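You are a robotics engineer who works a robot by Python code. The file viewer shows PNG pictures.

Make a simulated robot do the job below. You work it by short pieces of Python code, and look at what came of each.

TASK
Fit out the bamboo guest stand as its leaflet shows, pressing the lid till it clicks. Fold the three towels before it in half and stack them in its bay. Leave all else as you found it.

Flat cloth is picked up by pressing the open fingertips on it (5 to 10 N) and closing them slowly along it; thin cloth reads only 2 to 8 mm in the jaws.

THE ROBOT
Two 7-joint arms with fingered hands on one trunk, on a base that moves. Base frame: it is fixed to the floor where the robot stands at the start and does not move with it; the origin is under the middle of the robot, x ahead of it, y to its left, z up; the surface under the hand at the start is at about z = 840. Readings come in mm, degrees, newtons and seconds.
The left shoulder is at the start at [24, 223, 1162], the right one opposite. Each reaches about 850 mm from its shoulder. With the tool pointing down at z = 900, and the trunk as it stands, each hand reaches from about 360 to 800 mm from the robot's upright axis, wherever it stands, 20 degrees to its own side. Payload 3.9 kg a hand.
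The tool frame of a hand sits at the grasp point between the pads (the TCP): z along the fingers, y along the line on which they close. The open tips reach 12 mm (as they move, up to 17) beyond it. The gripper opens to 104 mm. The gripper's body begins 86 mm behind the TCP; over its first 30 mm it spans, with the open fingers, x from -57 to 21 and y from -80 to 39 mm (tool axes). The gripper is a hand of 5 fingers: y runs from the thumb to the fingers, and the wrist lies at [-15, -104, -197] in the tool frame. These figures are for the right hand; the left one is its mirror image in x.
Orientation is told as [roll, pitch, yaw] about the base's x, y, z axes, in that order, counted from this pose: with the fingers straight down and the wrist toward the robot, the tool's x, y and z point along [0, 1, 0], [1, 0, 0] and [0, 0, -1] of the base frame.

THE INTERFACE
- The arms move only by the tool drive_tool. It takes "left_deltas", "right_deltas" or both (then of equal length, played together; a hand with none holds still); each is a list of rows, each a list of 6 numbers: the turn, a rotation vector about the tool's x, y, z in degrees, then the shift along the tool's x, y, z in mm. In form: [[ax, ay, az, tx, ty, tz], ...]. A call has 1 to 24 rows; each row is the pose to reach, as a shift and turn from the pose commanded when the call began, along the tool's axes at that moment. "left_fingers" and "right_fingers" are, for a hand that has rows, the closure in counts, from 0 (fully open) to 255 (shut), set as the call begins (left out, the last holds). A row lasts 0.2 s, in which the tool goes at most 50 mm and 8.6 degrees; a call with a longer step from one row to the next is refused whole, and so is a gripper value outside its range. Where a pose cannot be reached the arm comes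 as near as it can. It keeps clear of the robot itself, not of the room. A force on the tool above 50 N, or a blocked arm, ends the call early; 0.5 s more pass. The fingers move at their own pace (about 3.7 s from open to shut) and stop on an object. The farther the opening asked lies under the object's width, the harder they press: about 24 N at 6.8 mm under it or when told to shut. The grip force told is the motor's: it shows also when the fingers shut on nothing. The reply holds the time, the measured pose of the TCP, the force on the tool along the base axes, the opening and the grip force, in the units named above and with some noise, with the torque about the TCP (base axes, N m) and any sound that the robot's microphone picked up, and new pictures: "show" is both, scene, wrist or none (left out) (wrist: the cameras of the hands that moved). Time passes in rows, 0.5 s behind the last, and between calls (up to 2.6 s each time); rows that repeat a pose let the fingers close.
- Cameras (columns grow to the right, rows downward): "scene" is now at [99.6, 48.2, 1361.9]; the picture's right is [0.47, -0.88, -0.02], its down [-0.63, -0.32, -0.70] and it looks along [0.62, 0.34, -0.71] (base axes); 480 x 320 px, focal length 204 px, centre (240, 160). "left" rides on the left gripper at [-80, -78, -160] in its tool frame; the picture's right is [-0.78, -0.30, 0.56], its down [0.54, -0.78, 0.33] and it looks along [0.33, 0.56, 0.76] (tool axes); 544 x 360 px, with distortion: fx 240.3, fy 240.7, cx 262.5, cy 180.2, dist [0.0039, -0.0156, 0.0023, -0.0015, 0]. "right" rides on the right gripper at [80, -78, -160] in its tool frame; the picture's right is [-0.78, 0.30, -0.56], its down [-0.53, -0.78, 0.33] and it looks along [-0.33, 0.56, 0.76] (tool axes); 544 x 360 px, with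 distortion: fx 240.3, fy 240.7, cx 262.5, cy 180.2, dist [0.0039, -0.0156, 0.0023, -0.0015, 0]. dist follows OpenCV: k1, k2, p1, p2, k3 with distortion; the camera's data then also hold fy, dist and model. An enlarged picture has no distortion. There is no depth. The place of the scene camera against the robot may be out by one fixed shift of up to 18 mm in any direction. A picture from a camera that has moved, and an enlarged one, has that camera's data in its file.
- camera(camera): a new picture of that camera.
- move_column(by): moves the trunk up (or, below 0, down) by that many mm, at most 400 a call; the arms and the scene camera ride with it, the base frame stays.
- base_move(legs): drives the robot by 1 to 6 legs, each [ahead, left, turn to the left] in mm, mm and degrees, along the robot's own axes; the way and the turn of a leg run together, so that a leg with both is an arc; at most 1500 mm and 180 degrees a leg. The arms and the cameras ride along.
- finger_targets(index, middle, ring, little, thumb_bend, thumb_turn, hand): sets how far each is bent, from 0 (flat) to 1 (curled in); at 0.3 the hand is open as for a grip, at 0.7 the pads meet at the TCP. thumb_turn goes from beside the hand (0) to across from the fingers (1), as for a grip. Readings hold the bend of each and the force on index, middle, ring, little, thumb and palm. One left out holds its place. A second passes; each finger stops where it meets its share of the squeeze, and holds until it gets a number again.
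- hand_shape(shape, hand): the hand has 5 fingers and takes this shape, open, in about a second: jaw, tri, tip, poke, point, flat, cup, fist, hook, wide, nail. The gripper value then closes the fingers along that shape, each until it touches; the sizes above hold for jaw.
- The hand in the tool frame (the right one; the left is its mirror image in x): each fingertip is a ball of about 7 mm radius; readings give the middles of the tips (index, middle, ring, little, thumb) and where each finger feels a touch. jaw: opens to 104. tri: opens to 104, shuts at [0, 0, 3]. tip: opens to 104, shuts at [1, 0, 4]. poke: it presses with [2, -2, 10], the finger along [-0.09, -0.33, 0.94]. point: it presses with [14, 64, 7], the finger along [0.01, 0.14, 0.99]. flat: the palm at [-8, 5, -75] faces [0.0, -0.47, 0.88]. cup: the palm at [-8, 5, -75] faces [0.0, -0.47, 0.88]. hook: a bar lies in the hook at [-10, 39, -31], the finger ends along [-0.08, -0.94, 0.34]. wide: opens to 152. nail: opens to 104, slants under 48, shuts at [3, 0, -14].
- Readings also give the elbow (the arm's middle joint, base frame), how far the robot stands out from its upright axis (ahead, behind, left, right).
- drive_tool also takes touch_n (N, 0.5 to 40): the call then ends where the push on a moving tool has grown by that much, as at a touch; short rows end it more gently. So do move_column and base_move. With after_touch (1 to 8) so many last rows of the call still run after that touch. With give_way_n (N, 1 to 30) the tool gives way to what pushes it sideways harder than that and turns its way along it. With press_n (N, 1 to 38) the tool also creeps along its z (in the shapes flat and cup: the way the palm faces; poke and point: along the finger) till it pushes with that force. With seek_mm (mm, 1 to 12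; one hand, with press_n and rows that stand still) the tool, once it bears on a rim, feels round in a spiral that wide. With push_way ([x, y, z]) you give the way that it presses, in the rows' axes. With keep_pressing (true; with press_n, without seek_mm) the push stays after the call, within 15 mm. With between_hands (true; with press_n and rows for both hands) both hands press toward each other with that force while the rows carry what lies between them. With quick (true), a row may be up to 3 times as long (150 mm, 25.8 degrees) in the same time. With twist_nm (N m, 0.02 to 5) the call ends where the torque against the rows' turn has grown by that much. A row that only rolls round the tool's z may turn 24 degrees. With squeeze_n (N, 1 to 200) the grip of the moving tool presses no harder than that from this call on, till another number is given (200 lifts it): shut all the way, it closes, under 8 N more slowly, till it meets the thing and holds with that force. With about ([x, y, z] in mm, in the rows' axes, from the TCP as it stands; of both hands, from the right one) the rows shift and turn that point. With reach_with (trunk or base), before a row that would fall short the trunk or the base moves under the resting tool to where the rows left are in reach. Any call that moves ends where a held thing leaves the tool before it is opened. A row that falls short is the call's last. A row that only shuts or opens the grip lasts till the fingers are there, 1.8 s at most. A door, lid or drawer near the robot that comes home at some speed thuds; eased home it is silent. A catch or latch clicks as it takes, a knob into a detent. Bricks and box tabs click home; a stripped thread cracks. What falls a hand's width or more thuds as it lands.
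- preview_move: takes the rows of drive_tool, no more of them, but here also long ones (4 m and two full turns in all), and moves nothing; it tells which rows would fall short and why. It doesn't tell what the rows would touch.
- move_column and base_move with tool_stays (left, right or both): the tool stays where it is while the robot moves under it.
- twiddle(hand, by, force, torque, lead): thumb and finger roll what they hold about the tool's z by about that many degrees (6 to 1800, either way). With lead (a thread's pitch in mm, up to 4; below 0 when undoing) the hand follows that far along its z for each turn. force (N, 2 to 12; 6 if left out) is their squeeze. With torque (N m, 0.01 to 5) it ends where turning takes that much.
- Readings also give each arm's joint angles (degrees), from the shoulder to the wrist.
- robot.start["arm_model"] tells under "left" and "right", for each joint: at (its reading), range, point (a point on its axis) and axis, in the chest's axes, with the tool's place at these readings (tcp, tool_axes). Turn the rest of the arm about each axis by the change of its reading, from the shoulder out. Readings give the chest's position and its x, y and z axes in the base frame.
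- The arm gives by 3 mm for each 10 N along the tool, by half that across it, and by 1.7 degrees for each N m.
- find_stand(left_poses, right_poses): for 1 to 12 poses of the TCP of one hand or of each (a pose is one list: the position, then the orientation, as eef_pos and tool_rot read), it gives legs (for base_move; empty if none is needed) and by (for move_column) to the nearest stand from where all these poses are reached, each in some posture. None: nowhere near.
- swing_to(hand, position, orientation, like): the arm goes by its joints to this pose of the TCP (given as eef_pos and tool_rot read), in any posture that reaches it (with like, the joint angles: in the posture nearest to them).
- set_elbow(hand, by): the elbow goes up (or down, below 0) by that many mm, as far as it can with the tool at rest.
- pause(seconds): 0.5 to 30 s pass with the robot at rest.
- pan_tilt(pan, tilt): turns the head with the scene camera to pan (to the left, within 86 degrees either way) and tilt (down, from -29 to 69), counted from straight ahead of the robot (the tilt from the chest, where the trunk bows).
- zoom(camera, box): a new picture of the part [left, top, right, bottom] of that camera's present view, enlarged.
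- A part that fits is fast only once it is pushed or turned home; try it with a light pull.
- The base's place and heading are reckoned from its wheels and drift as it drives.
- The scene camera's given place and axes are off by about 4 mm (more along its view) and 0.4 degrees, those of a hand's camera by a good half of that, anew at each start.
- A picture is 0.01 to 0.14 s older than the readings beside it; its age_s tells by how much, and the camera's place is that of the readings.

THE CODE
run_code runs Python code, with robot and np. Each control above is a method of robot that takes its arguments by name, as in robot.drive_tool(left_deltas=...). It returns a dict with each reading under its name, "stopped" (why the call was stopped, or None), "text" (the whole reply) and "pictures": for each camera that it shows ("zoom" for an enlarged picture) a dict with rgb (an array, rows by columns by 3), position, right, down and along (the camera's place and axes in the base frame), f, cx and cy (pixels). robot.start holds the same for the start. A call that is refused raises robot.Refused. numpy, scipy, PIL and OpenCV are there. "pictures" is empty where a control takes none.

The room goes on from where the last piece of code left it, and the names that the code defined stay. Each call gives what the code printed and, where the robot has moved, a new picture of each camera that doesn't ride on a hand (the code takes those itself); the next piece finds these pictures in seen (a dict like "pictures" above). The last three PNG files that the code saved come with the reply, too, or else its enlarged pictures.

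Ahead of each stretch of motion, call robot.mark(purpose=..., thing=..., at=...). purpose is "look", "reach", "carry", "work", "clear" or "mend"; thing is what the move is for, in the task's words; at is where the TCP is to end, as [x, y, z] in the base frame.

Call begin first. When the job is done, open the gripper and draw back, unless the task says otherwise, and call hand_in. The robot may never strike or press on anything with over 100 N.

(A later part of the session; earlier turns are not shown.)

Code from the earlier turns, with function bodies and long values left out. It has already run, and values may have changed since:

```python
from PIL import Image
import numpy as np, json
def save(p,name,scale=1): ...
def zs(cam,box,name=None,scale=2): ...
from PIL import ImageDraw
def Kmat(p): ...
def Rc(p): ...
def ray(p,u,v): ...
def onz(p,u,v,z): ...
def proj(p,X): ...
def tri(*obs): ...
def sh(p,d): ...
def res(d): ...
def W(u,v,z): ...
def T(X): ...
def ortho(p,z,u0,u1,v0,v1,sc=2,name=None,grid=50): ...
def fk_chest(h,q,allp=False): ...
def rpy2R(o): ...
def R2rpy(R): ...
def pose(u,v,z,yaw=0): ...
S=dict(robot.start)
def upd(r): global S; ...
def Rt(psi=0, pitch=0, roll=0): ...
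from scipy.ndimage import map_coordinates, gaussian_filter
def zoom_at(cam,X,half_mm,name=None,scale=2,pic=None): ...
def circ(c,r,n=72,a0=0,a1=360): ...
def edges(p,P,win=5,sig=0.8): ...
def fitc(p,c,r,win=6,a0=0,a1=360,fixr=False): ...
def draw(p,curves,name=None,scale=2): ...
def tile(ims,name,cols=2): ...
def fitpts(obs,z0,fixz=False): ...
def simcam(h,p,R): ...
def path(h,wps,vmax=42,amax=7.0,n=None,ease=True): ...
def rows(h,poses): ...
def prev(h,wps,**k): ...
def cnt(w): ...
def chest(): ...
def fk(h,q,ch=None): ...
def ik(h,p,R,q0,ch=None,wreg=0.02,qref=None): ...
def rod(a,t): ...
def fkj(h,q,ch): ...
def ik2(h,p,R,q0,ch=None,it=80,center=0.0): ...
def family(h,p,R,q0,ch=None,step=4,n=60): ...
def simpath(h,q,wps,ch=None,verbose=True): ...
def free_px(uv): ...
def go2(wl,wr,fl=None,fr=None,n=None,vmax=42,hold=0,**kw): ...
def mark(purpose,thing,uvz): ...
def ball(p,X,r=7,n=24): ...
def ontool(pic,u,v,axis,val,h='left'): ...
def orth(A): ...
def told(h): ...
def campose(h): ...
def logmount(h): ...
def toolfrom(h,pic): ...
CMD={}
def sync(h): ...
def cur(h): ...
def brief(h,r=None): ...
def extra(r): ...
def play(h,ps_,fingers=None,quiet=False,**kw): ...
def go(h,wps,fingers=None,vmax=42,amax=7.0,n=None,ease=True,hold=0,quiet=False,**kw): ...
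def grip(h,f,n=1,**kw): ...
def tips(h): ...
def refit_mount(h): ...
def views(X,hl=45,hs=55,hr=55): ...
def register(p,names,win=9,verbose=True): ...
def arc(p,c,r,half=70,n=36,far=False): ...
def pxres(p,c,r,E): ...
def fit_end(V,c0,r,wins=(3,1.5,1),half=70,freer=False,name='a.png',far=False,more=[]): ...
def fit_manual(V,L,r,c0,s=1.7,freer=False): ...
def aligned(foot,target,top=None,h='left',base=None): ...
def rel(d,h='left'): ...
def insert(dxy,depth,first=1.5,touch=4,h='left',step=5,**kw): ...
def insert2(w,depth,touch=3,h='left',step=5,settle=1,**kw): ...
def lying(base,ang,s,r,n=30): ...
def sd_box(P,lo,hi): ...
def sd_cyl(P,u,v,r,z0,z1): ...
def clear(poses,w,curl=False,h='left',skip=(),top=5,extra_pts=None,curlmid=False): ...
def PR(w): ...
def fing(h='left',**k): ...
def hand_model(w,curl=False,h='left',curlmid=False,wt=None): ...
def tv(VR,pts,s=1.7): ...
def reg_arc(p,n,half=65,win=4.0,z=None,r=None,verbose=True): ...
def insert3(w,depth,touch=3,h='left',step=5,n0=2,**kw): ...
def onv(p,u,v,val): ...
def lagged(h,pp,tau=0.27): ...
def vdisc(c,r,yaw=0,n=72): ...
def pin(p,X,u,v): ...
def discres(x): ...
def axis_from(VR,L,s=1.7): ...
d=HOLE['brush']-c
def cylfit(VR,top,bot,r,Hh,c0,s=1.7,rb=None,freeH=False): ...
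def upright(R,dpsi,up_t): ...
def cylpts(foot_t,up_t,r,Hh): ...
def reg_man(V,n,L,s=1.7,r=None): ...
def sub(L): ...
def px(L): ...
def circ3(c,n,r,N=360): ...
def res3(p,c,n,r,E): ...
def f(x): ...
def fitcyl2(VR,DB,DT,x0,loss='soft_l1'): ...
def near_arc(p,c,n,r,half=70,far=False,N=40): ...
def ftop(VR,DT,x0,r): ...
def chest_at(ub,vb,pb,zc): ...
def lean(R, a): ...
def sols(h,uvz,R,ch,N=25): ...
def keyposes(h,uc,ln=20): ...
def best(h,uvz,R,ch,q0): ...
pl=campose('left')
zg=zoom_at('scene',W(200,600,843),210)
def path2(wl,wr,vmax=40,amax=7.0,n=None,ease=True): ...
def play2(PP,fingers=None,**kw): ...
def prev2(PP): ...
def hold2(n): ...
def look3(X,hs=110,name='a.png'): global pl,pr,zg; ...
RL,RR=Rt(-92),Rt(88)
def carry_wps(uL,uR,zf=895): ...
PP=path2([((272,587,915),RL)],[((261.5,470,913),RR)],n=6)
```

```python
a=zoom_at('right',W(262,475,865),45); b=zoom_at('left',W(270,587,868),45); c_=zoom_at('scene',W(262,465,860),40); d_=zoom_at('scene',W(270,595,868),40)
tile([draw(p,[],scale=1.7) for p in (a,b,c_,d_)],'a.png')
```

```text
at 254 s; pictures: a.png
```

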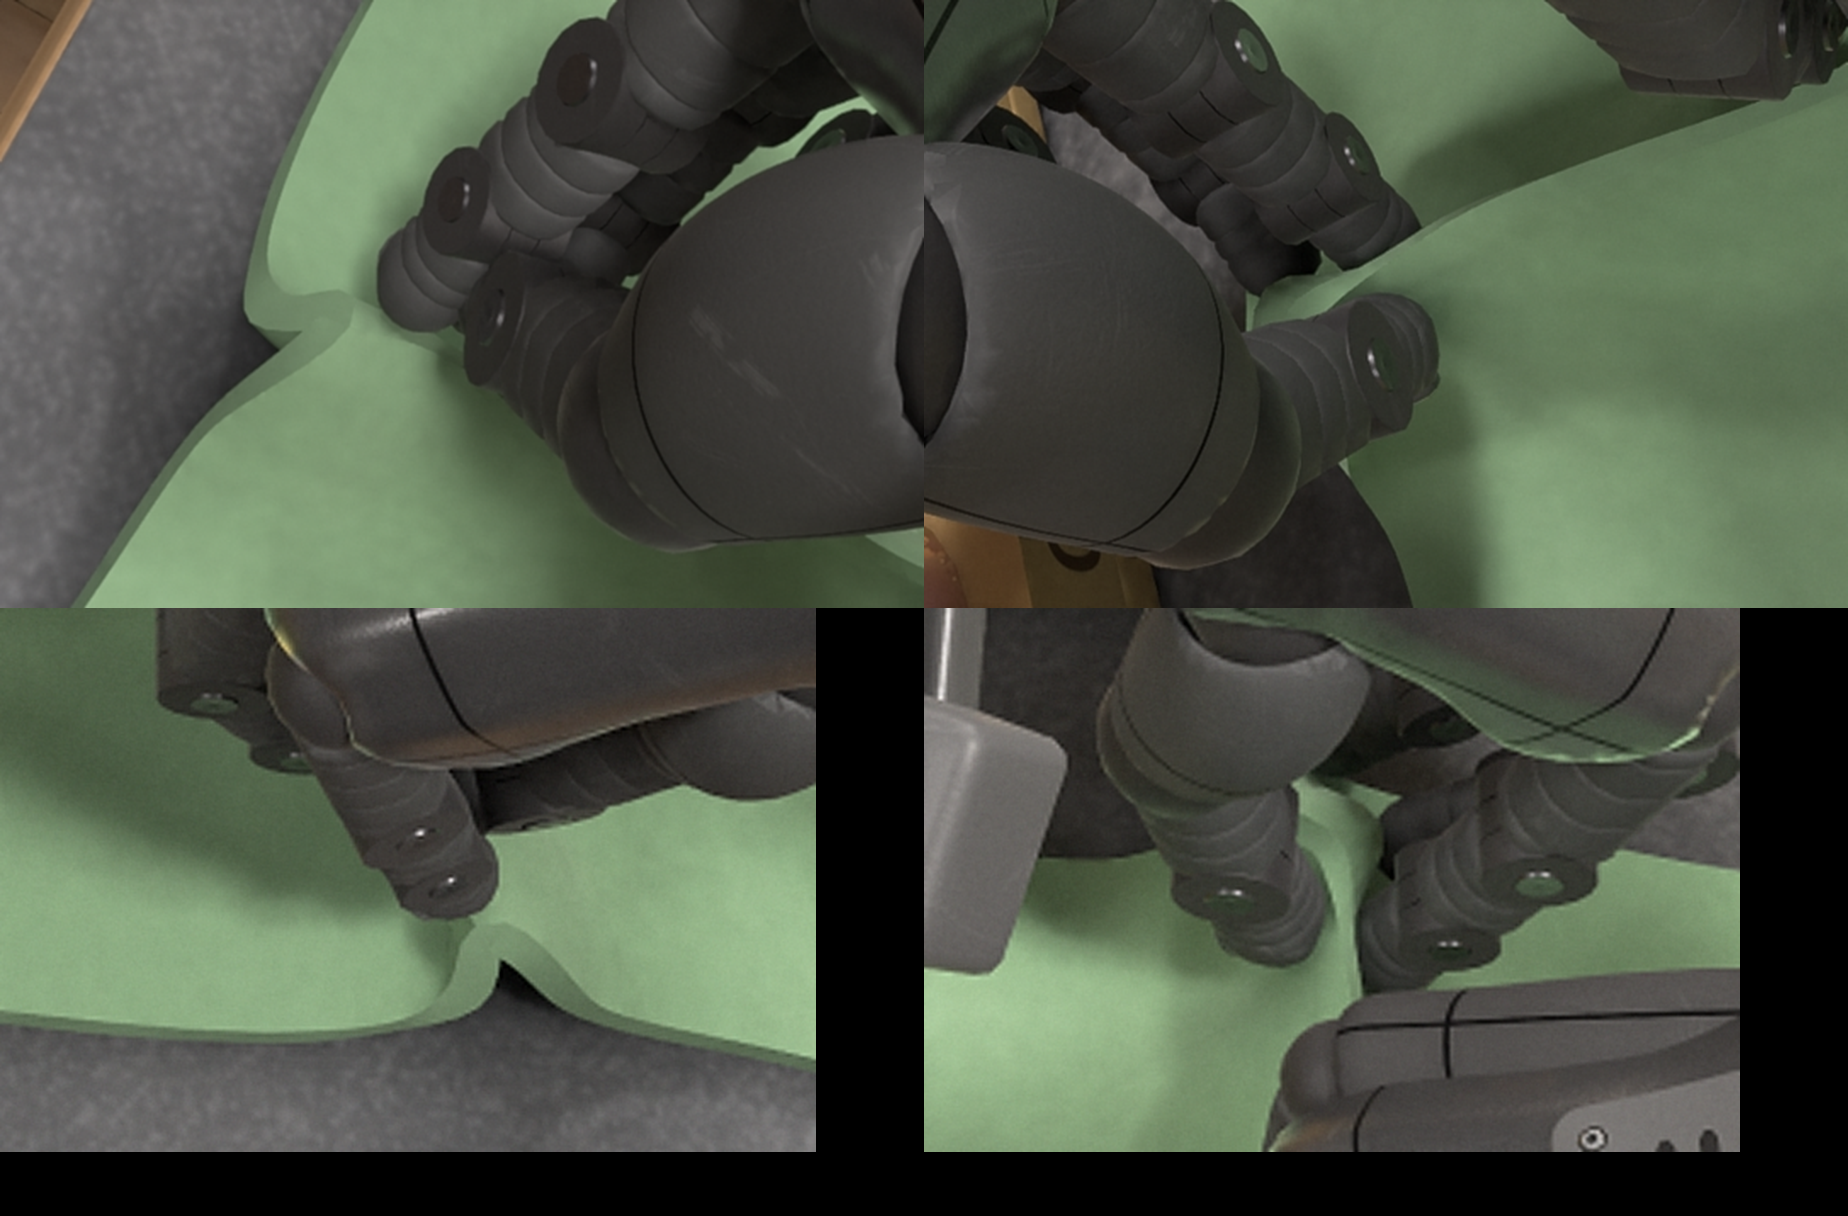

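```python
X,e=tri((c_,490/1.7,(927-608)/1.7),(a,350/1.7,295/1.7)); print('apex near',T(X),e)
X,e=tri((c_,500/1.7,(962-608)/1.7),(a,300/1.7,330/1.7)); print('under apex',T(X),e)
ortho(zg,844,100,440,420,660,3,'a.png',grid=50)
```

```text
apex near [270.7 455.6 869.4] [0.3, 0.3]
under apex [274.3 454.3 858.5] [0.8, 0.8]
at 254 s; pictures: a.png
```

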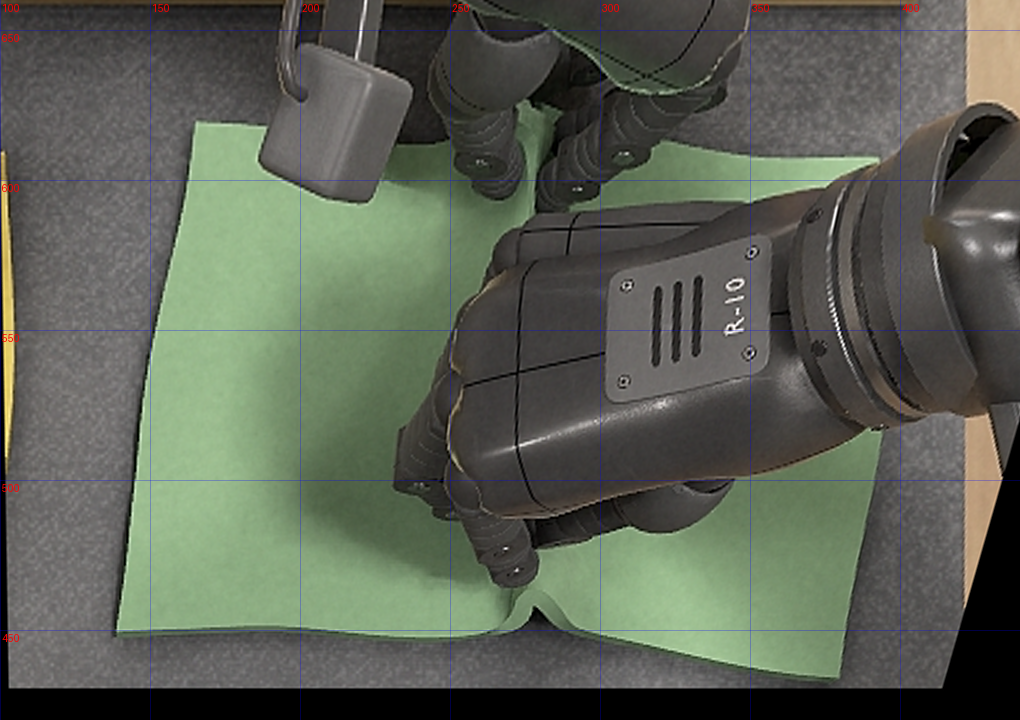

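```python
ims=[]
for p in (zoom_at('left',W(340,560,843),110),zoom_at('right',W(300,470,843),130),zoom_at('right',W(170,480,843),90),zoom_at('scene',W(267,530,843),110)):
    ortho(p,843.5,110,420,420,640,2.9,'t.png',grid=25); ims.append(Image.open('t.png').copy())
tile(ims,'a.png')
print(T(onz(pl,398/1.7,252/1.7,843.5)))
```

```text
[397.  608.2 843.5]
at 254 s; pictures: t.png, a.png
```

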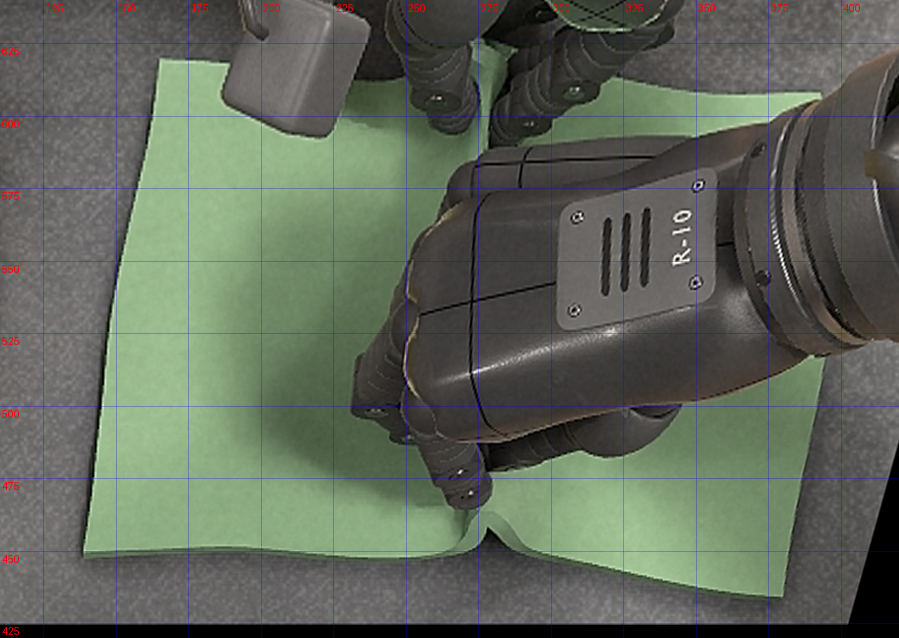

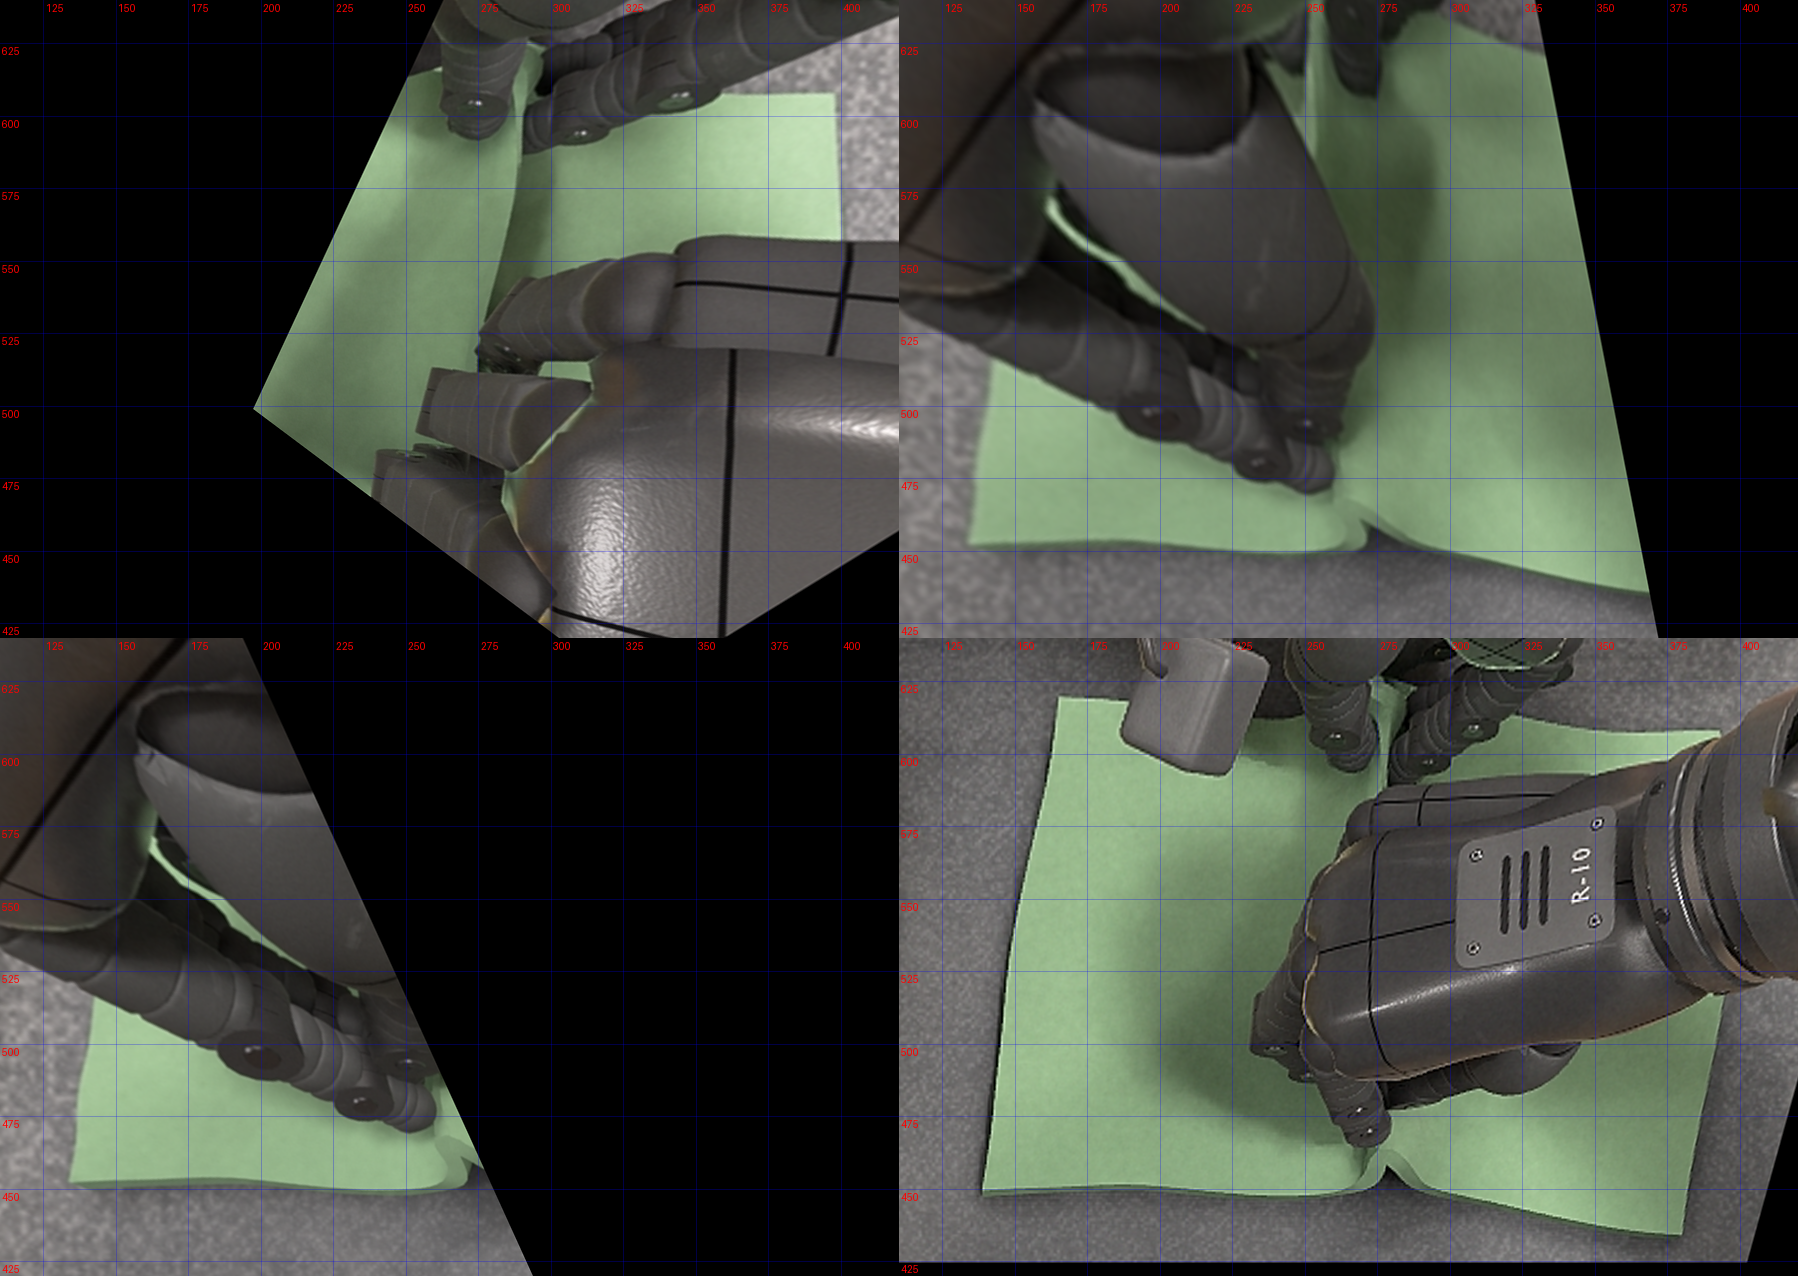

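```python
mark('mend','green towel',(266,482,890))
PP=path2([((270.5,588,916),RL)],[((266,482,890),RR)],n=9)
a_={h+'_deltas':rows(h,PP[h]) for h in PP}
def play2(PP,fingers=None,fl=None,fr=None,**kw):
    a={}
    for h in PP:
        assert len(PP[h])<=24; a[h+'_deltas']=rows(h,PP[h]); f_=fingers if fingers is not None else (fl if h=='left' else fr)
        if f_ is not None: a[h+'_fingers']=int(f_)
    r=upd(robot.drive_tool(**a,**kw))
    for h in PP:
        m=toolfrom(h,logmount(h))
        CMD[h]=m if (r['stopped'] or 'press_n' in kw or np.linalg.norm(m[0]-PP[h][-1][0])>12) else PP[h][-1]
        brief(h,r); print('   cam-derived',T(m[0]),'cmd',T(CMD[h][0]),'q',np.round(S[h+'_joint angles']),'el',T(np.array(S[h+'_elbow'])).round(),'tips',S[h+'_fingertips'])
    extra(r); return r
r=play2(PP,fr=cnt(60))
look3((267,530,870))
```

```text
left t 255.9 uvz [270.3 587.6 916.1] rpy [  0.1   0.1 -91.8] F [ 0.5 -0.2  0. ] M [0.07 0.04 0.  ] w 0.0 ff 15.1 [0.1, 0.1, 0.0, 0.1, 0.0, 0.0] stop None
   cam-derived [270.2 587.8 916. ] cmd [270.5 588.  916. ] q [ 49.   3. -62.  83.  62. -71. -29.] el [ -95.  461. 1056.] tips [[-9.6, 4.2, 4.7], [11.6, 9.8, 4.9], [27.6, 0.7, 0.7], [42.1, 0.5, -12.2], [0.0, -8.6, 3.2]]
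right t 255.9 uvz [265.2 483.  891.8] rpy [-0.1 -0.2 88.1] F [-0.2 -0.5 -0.4] M [ 0.03 -0.06 -0.03] w 59.0 ff 0.1 [0.1, 0.1, 0.0, 0.0, 0.1, 0.0] stop None
   cam-derived [266.1 482.  890.2] cmd [266. 482. 890.] q [  6.  36. -22. 123.  66. -85. -46.] el [ 537.  258. 1001.] tips [[6.7, 37.2, 4.7], [-11.0, 37.7, 3.7], [-27.7, 36.9, -0.3], [-42.1, 40.2, -11.7], [-0.5, -38.1, 2.9]]
at 256 s; pictures: scene, a.png
```

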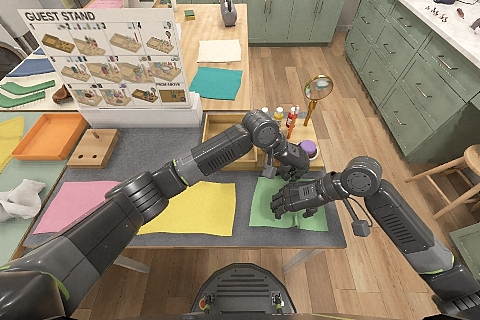

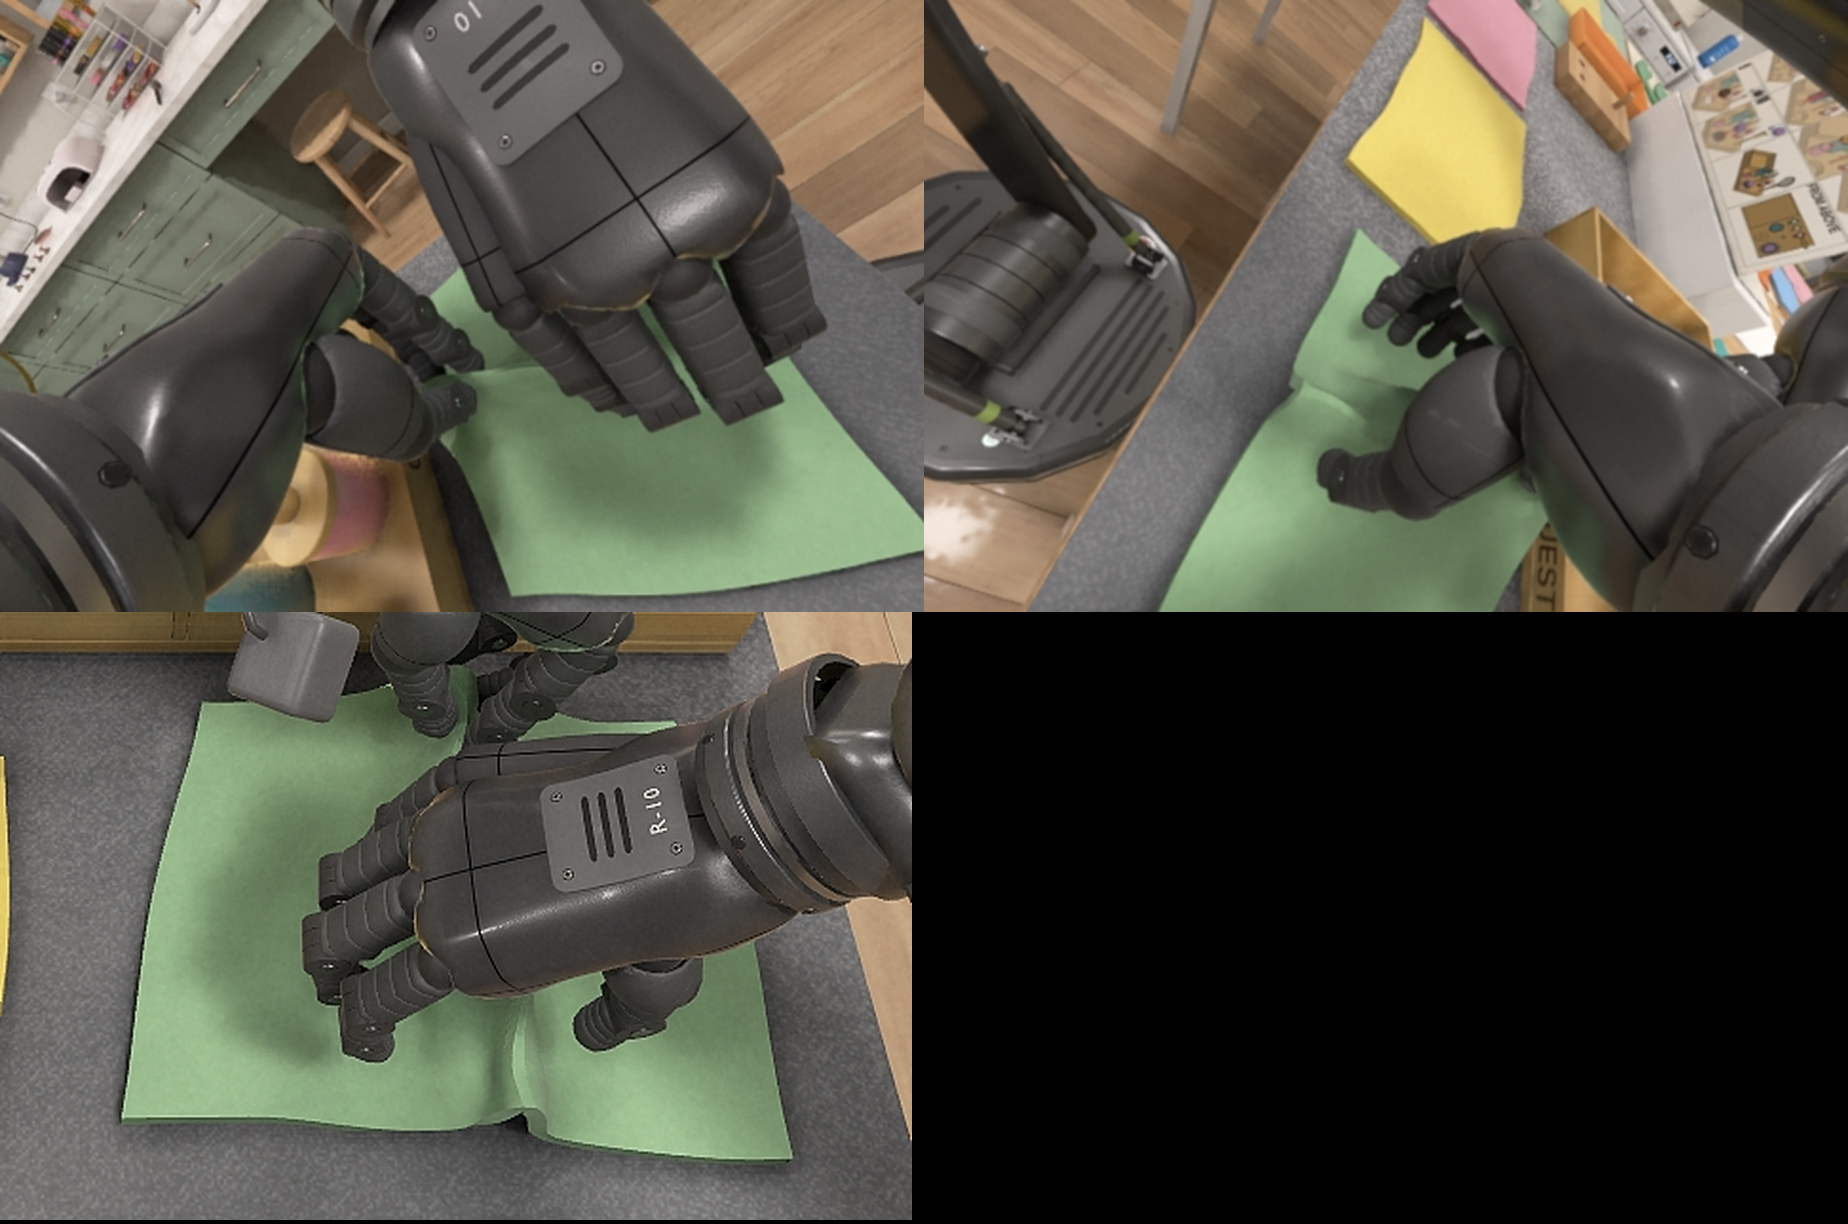

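```python
a=zoom_at('right',W(268,490,860),65); b=zoom_at('left',W(270,587,905),45); d_=zoom_at('scene',W(270,595,905),40)
ortho(zg,843.5,110,420,430,650,2.75,'t.png',grid=25)
tile([draw(p,[],scale=1.7) for p in (a,b,d_)]+[Image.open('t.png').copy()],'a.png')
import os; os.remove('t.png')
```

```text
at 256 s; pictures: a.png
```

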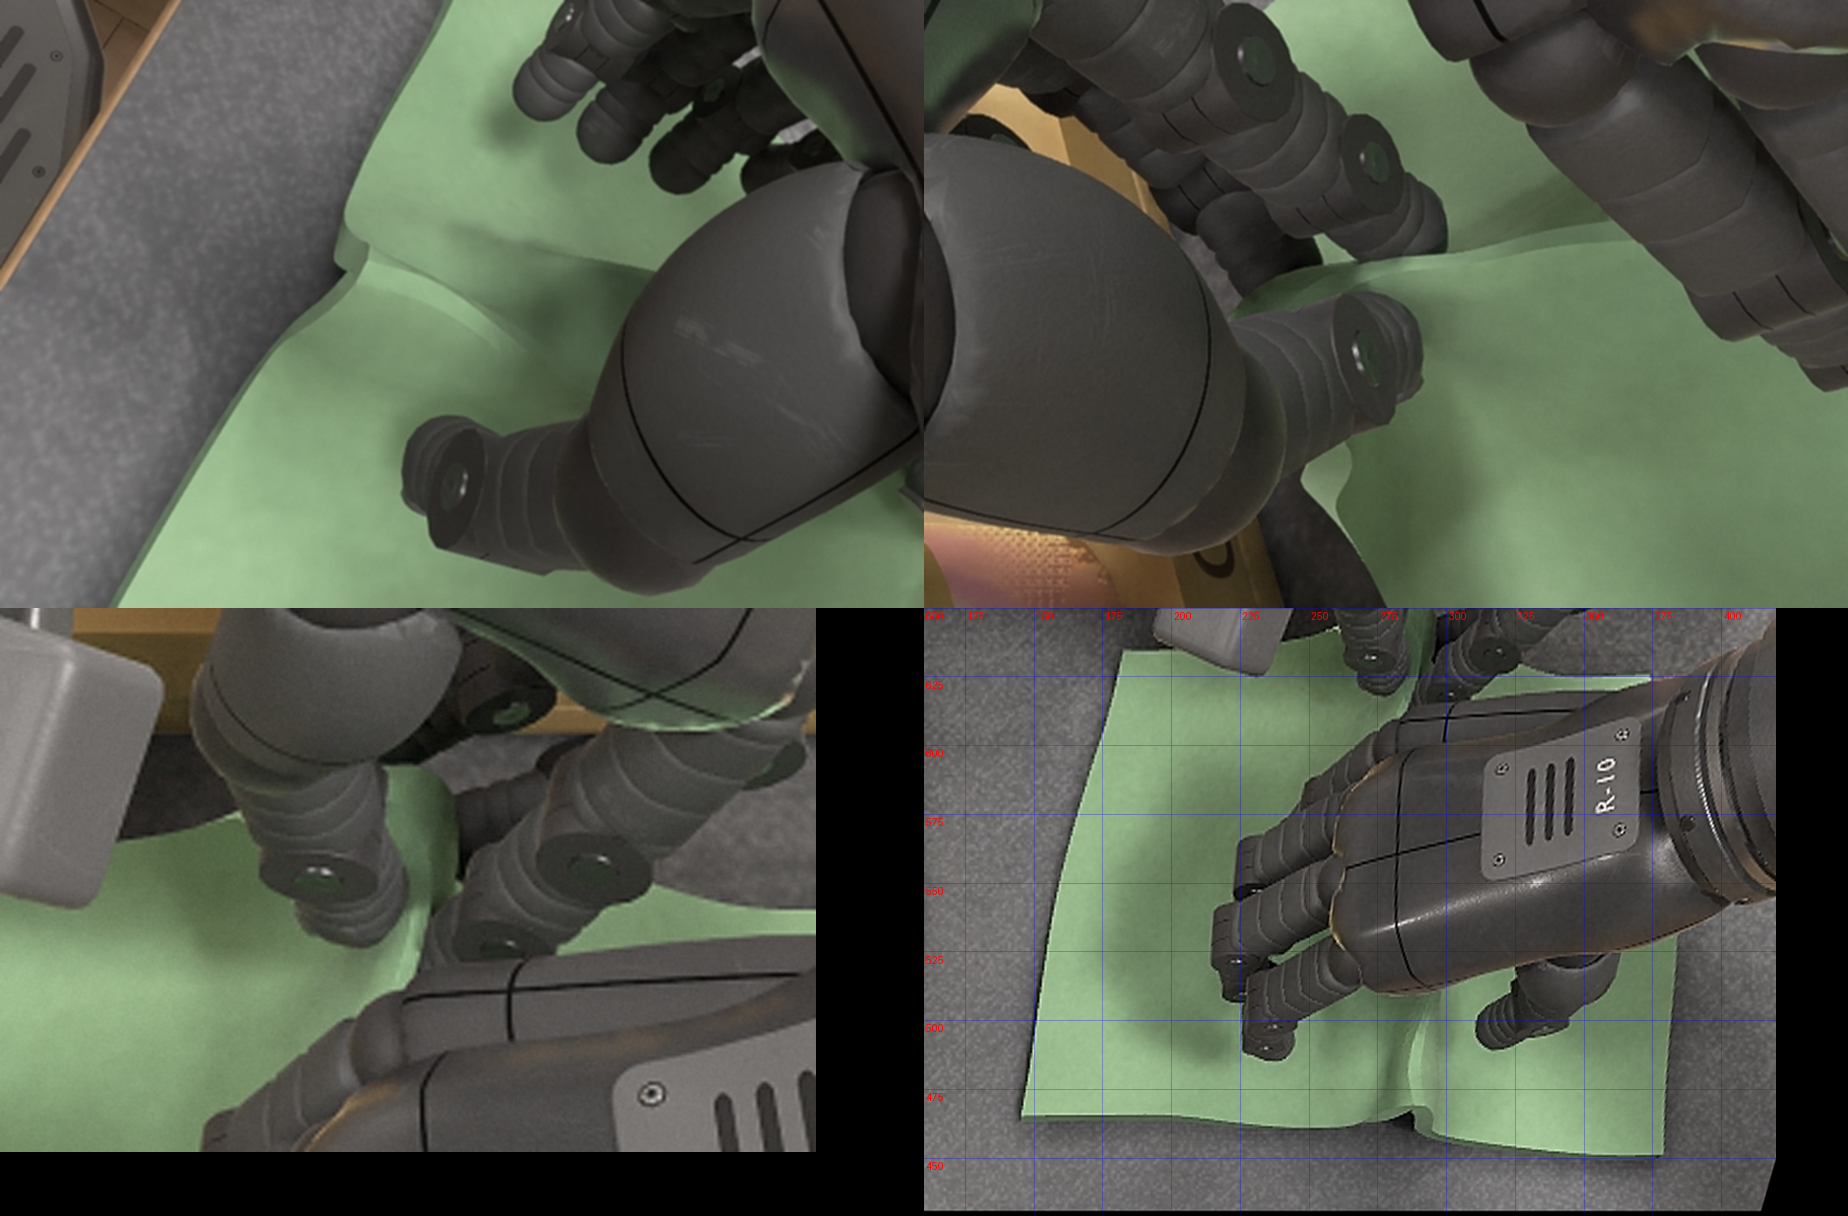

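```python
import matplotlib
def edge_v(p,u0,u1,v0,v1,z=843.5,sc=4):
    im=ortho(p,z,u0,u1,v0,v1,sc,grid=0).astype(float); ch=im[...,0]+im[...,1]-2*im[...,2]
    ch=gaussian_filter(ch,(1,1.5)); g=np.abs(np.gradient(ch,axis=0)); i=g.argmax(0); out=[]
    for k,j in enumerate(i):
        lo,hi=max(j-8,0),min(j+9,len(g)); w=g[lo:hi,k]**2; out.append(v1-((w@np.arange(lo,hi))/w.sum()+.5)/sc)
    return u0+(np.arange(len(out))+.5)/sc,np.array(out)
E=[]
for uc in (-130,-40,50):
    p=zoom_at('scene',W(uc,445,843),42); E.append(edge_v(p,uc-48,uc+46,430,462))
p=zoom_at('scene',W(30,612,843),55); E.append(edge_v(p,-40,98,598,635))
from scipy.ndimage import gaussian_filter1d as g1
I=Image.new('RGB',(1500,900),'white'); d=ImageDraw.Draw(I)
for k,(u,v) in enumerate(E):
    y0=220 if k<3 else 660
    s1=np.gradient(g1(v,5),u)
    d.line([((a+185)*5,y0-(b-v.mean())*15) for a,b in zip(u,v)],fill='blue'); d.line([((a+185)*5,y0-b*1000) for a,b in zip(u,s1)],fill='red')
for u in range(-180,110,10): d.line([((u+185)*5,0),((u+185)*5,900)],fill=(220,220,220)); d.text(((u+185)*5,440),str(u),fill='black')
I.save('a.png')
```

```text
Traceback (most recent call last):
  File "code176", line 1, in <module>
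    import matplotlib
ModuleNotFoundError: No module named 'matplotlib'
at 256 s; pictures: none, as the robot has not moved
```

```python
def edge_v(p,u0,u1,v0,v1,z=843.5,sc=4):
    im=ortho(p,z,u0,u1,v0,v1,sc,grid=0).astype(float); ch=im[...,0]+im[...,1]-2*im[...,2]
    ch=gaussian_filter(ch,(1,1.5)); g=np.abs(np.gradient(ch,axis=0)); i=g.argmax(0); out=[]
    for k,j in enumerate(i):
        lo,hi=max(j-8,0),min(j+9,len(g)); w=g[lo:hi,k]**2+1e-9; out.append(v1-((w@np.arange(lo,hi))/w.sum()+.5)/sc)
    return u0+(np.arange(len(out))+.5)/sc,np.array(out)
E=[]
for uc in (-130,-40,50):
    p=zoom_at('scene',W(uc,445,843),42); E.append(edge_v(p,uc-48,uc+42,430,462))
p=zoom_at('scene',W(30,612,843),55); E.append(edge_v(p,-40,98,598,635))
from scipy.ndimage import gaussian_filter1d as g1
I=Image.new('RGB',(1500,900),'white'); d=ImageDraw.Draw(I)
for u in range(-180,110,10): d.line([((u+185)*5,0),((u+185)*5,900)],fill=(220,220,220)); d.text(((u+185)*5,440),str(u),fill='black')
for k,(u,v) in enumerate(E):
    y0=220 if k<3 else 660
    s1=np.gradient(g1(v,5),u)
    d.line([((a+185)*5,y0-(b-(445 if k<3 else 615))*15) for a,b in zip(u,v)],fill='blue'); d.line([((a+185)*5,y0-b*1000) for a,b in zip(u,s1)],fill='red')
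I.save('a.png')
```

```text
at 256 s; pictures: a.png
```

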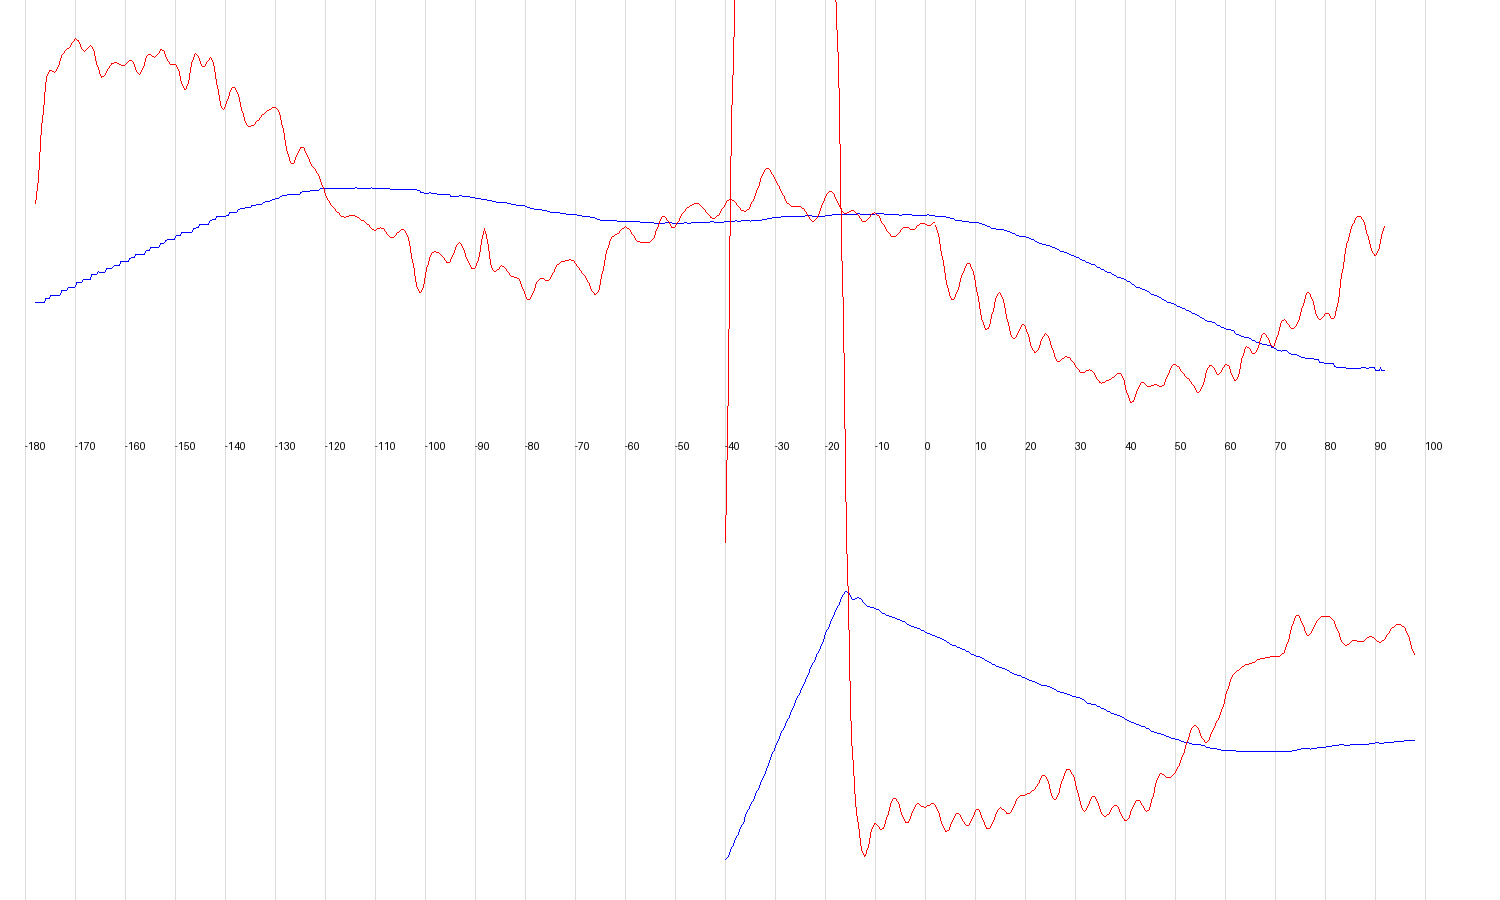

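```python
mark('mend','green towel',(264.5,492,853))
PP=path2([((270.5,588,907),RL)],[((264.5,492,872),RR),((264.5,492,858),RR)],n=4)
r=play2(PP,squeeze_n=8)
r=play2({'right':[cur('right')]*4},press_n=6)
a=zoom_at('right',W(268,490,860),65); zg=zoom_at('scene',W(267,530,860),110); c_=zoom_at('scene',W(268,475,855),45); pl=campose('left')
tile([draw(p,[],scale=1.7) for p in (a,pl,zg,c_)],'a.png')
```

```text
Traceback (most recent call last):
  File "code178", line 2, in <module>
    PP=path2([((270.5,588,907),RL)],[((264.5,492,872),RR),((264.5,492,858),RR)],n=4)
  File "code166", line 9, in path2
    t=np.r_[0,np.cumsum(np.maximum(np.max(ds,0),1e-3))]
                                   ~~~~~~^^^^^^
ValueError: setting an array element with a sequence. The requested array has an inhomogeneous shape after 1 dimensions. The detected shape was (2,) + inhomogeneous part.
at 256 s; pictures: none, as the robot has not moved
```

```python
mark('mend','green towel',(264.5,492,853))
PP=path2([((270.5,588,912),RL),((270.5,588,907),RL)],[((264.5,492,872),RR),((264.5,492,858),RR)],n=4)
r=play2(PP,squeeze_n=8)
if not r['stopped']: r=play2({'right':[cur('right')]*4},press_n=6)
a=zoom_at('right',W(268,490,860),65); zg=zoom_at('scene',W(267,530,860),110); c_=zoom_at('scene',W(268,475,855),45); pl=campose('left')
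tile([draw(p,[],scale=1.7) for p in (a,pl,zg,c_)],'a.png')
```

```text
left t 257.5 uvz [270.9 588.1 906.9] rpy [  0.1   0.2 -91.8] F [ 0.3 -0.1  0.3] M [0.07 0.02 0.  ] w 0.0 ff 7.4 [0.0, 0.0, 0.1, 0.1, 0.0, 0.1] stop None
   cam-derived [270.9 588.3 906.7] cmd [270.5 588.  907. ] q [ 48.   3. -62.  82.  61. -70. -30.] el [ -94.  458. 1053.] tips [[-7.5, 4.7, 4.9], [11.0, 11.1, 3.7], [27.6, 0.7, 0.7], [42.1, 0.5, -12.2], [2.1, -9.1, 3.3]]
right t 257.5 uvz [263.3 492.6 859.9] rpy [-0.1 -0.2 88.1] F [-0.4 -0.5 -0.2] M [ 0.   -0.09 -0.03] w 59.0 ff 0.1 [0.1, 0.0, 0.0, 0.0, 0.0, 0.0] stop None
   cam-derived [264.1 491.8 858.4] cmd [264.5 492.  858. ] q [  6.  35. -24. 118.  64. -81. -51.] el [531. 256. 996.] tips [[6.7, 37.2, 4.7], [-11.0, 37.7, 3.7], [-27.7, 36.9, -0.3], [-42.1, 40.2, -11.7], [-0.5, -38.1, 2.9]]
right t 258.9 uvz [263.3 492.9 853.9] rpy [-0.2 -0.4 88. ] F [ 0.7 -0.4  8.2] M [ 0.   -0.05  0.02] w 60.7 ff 0.0 [0.0, 0.0, 0.1, 0.0, 0.0, 0.0] stop None
   cam-derived [263.9 492.1 852.3] cmd [263.9 492.1 852.3] q [  6.  35. -24. 117.  64. -80. -52.] el [530. 254. 995.] tips [[6.4, 35.6, 3.4], [-11.1, 37.4, 2.9], [-27.7, 36.9, -0.3], [-42.1, 40.2, -11.7], [-0.5, -38.1, 2.9]]
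  > left_mean force: [0.03, -0.23, 0.28]
  > right_mean force: [0.0, -0.13, 3.02]
at 259 s; pictures: scene, a.png
```

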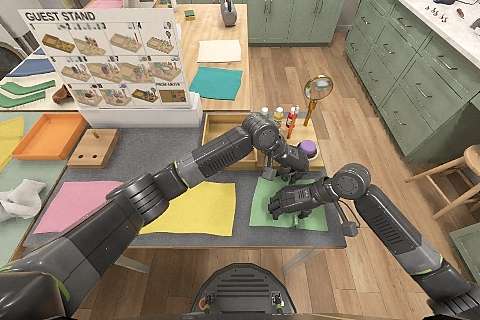

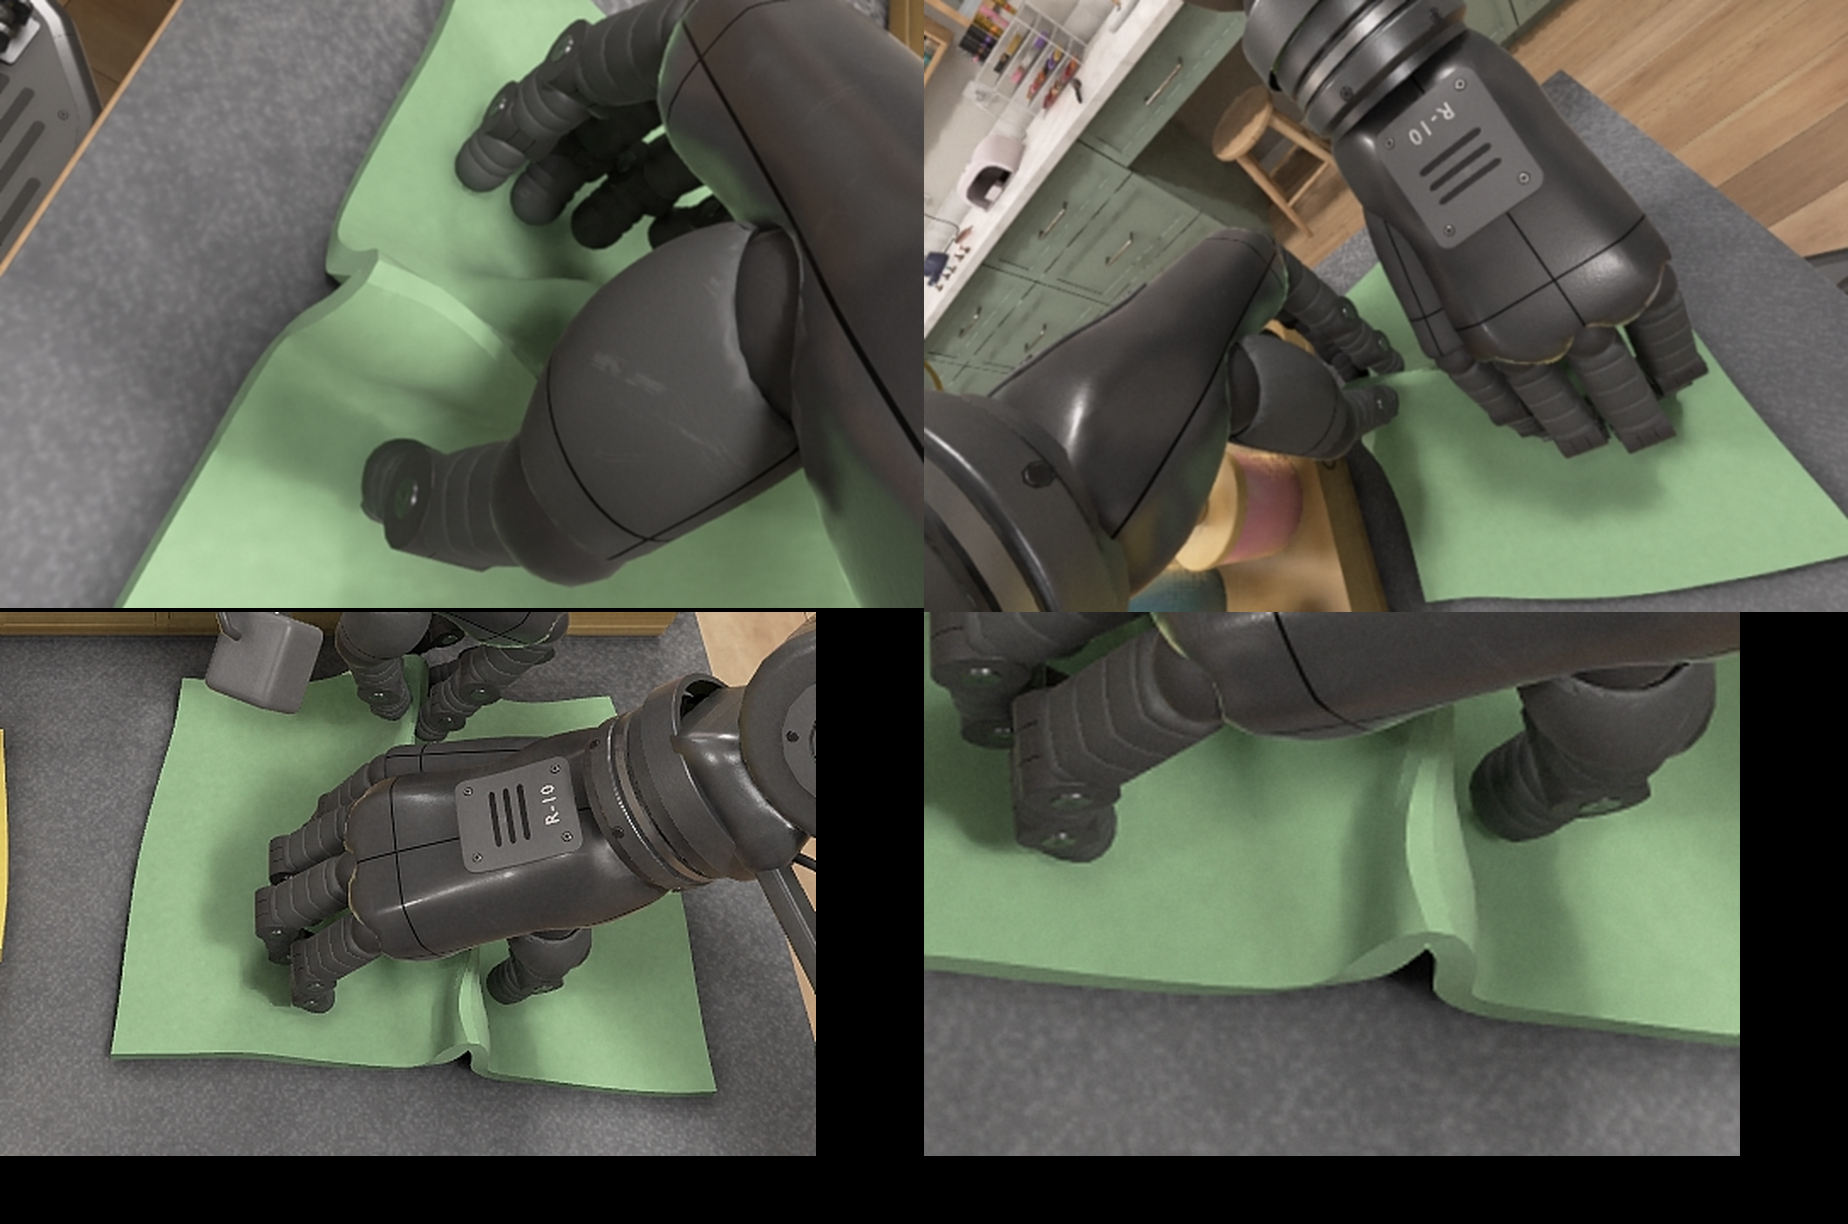

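```python
r=play2({'right':[cur('right')]*7},fr=cnt(26),press_n=7)
a=zoom_at('right',W(268,490,860),65); zg=zoom_at('scene',W(267,530,860),110); c_=zoom_at('scene',W(268,475,855),45); pl=campose('left')
tile([draw(p,[],scale=1.7) for p in (a,pl,zg,c_)],'a.png')
```

```text
right t 261.4 uvz [261.4 492.5 853.9] rpy [-0.2 -0.6 88.1] F [-3.6 -0.2  7. ] M [0.09 0.02 0.  ] w 18.5 ff 1.0 [0.0, 0.1, 0.1, 0.1, 0.0, 0.0] stop None
   cam-derived [262.  491.7 852.3] cmd [262.  491.7 852.3] q [  6.  35. -24. 117.  64. -80. -52.] el [530. 253. 995.] tips [[5.7, 14.2, 4.4], [-9.8, 15.4, 3.5], [-28.0, 8.7, 0.5], [-43.0, 10.0, -11.0], [0.3, -16.3, 2.1]]
  > left_mean force: [0.03, -0.19, 0.28]
  > right_mean force: [-1.18, 1.75, 6.37]
at 261 s; pictures: scene, a.png
```

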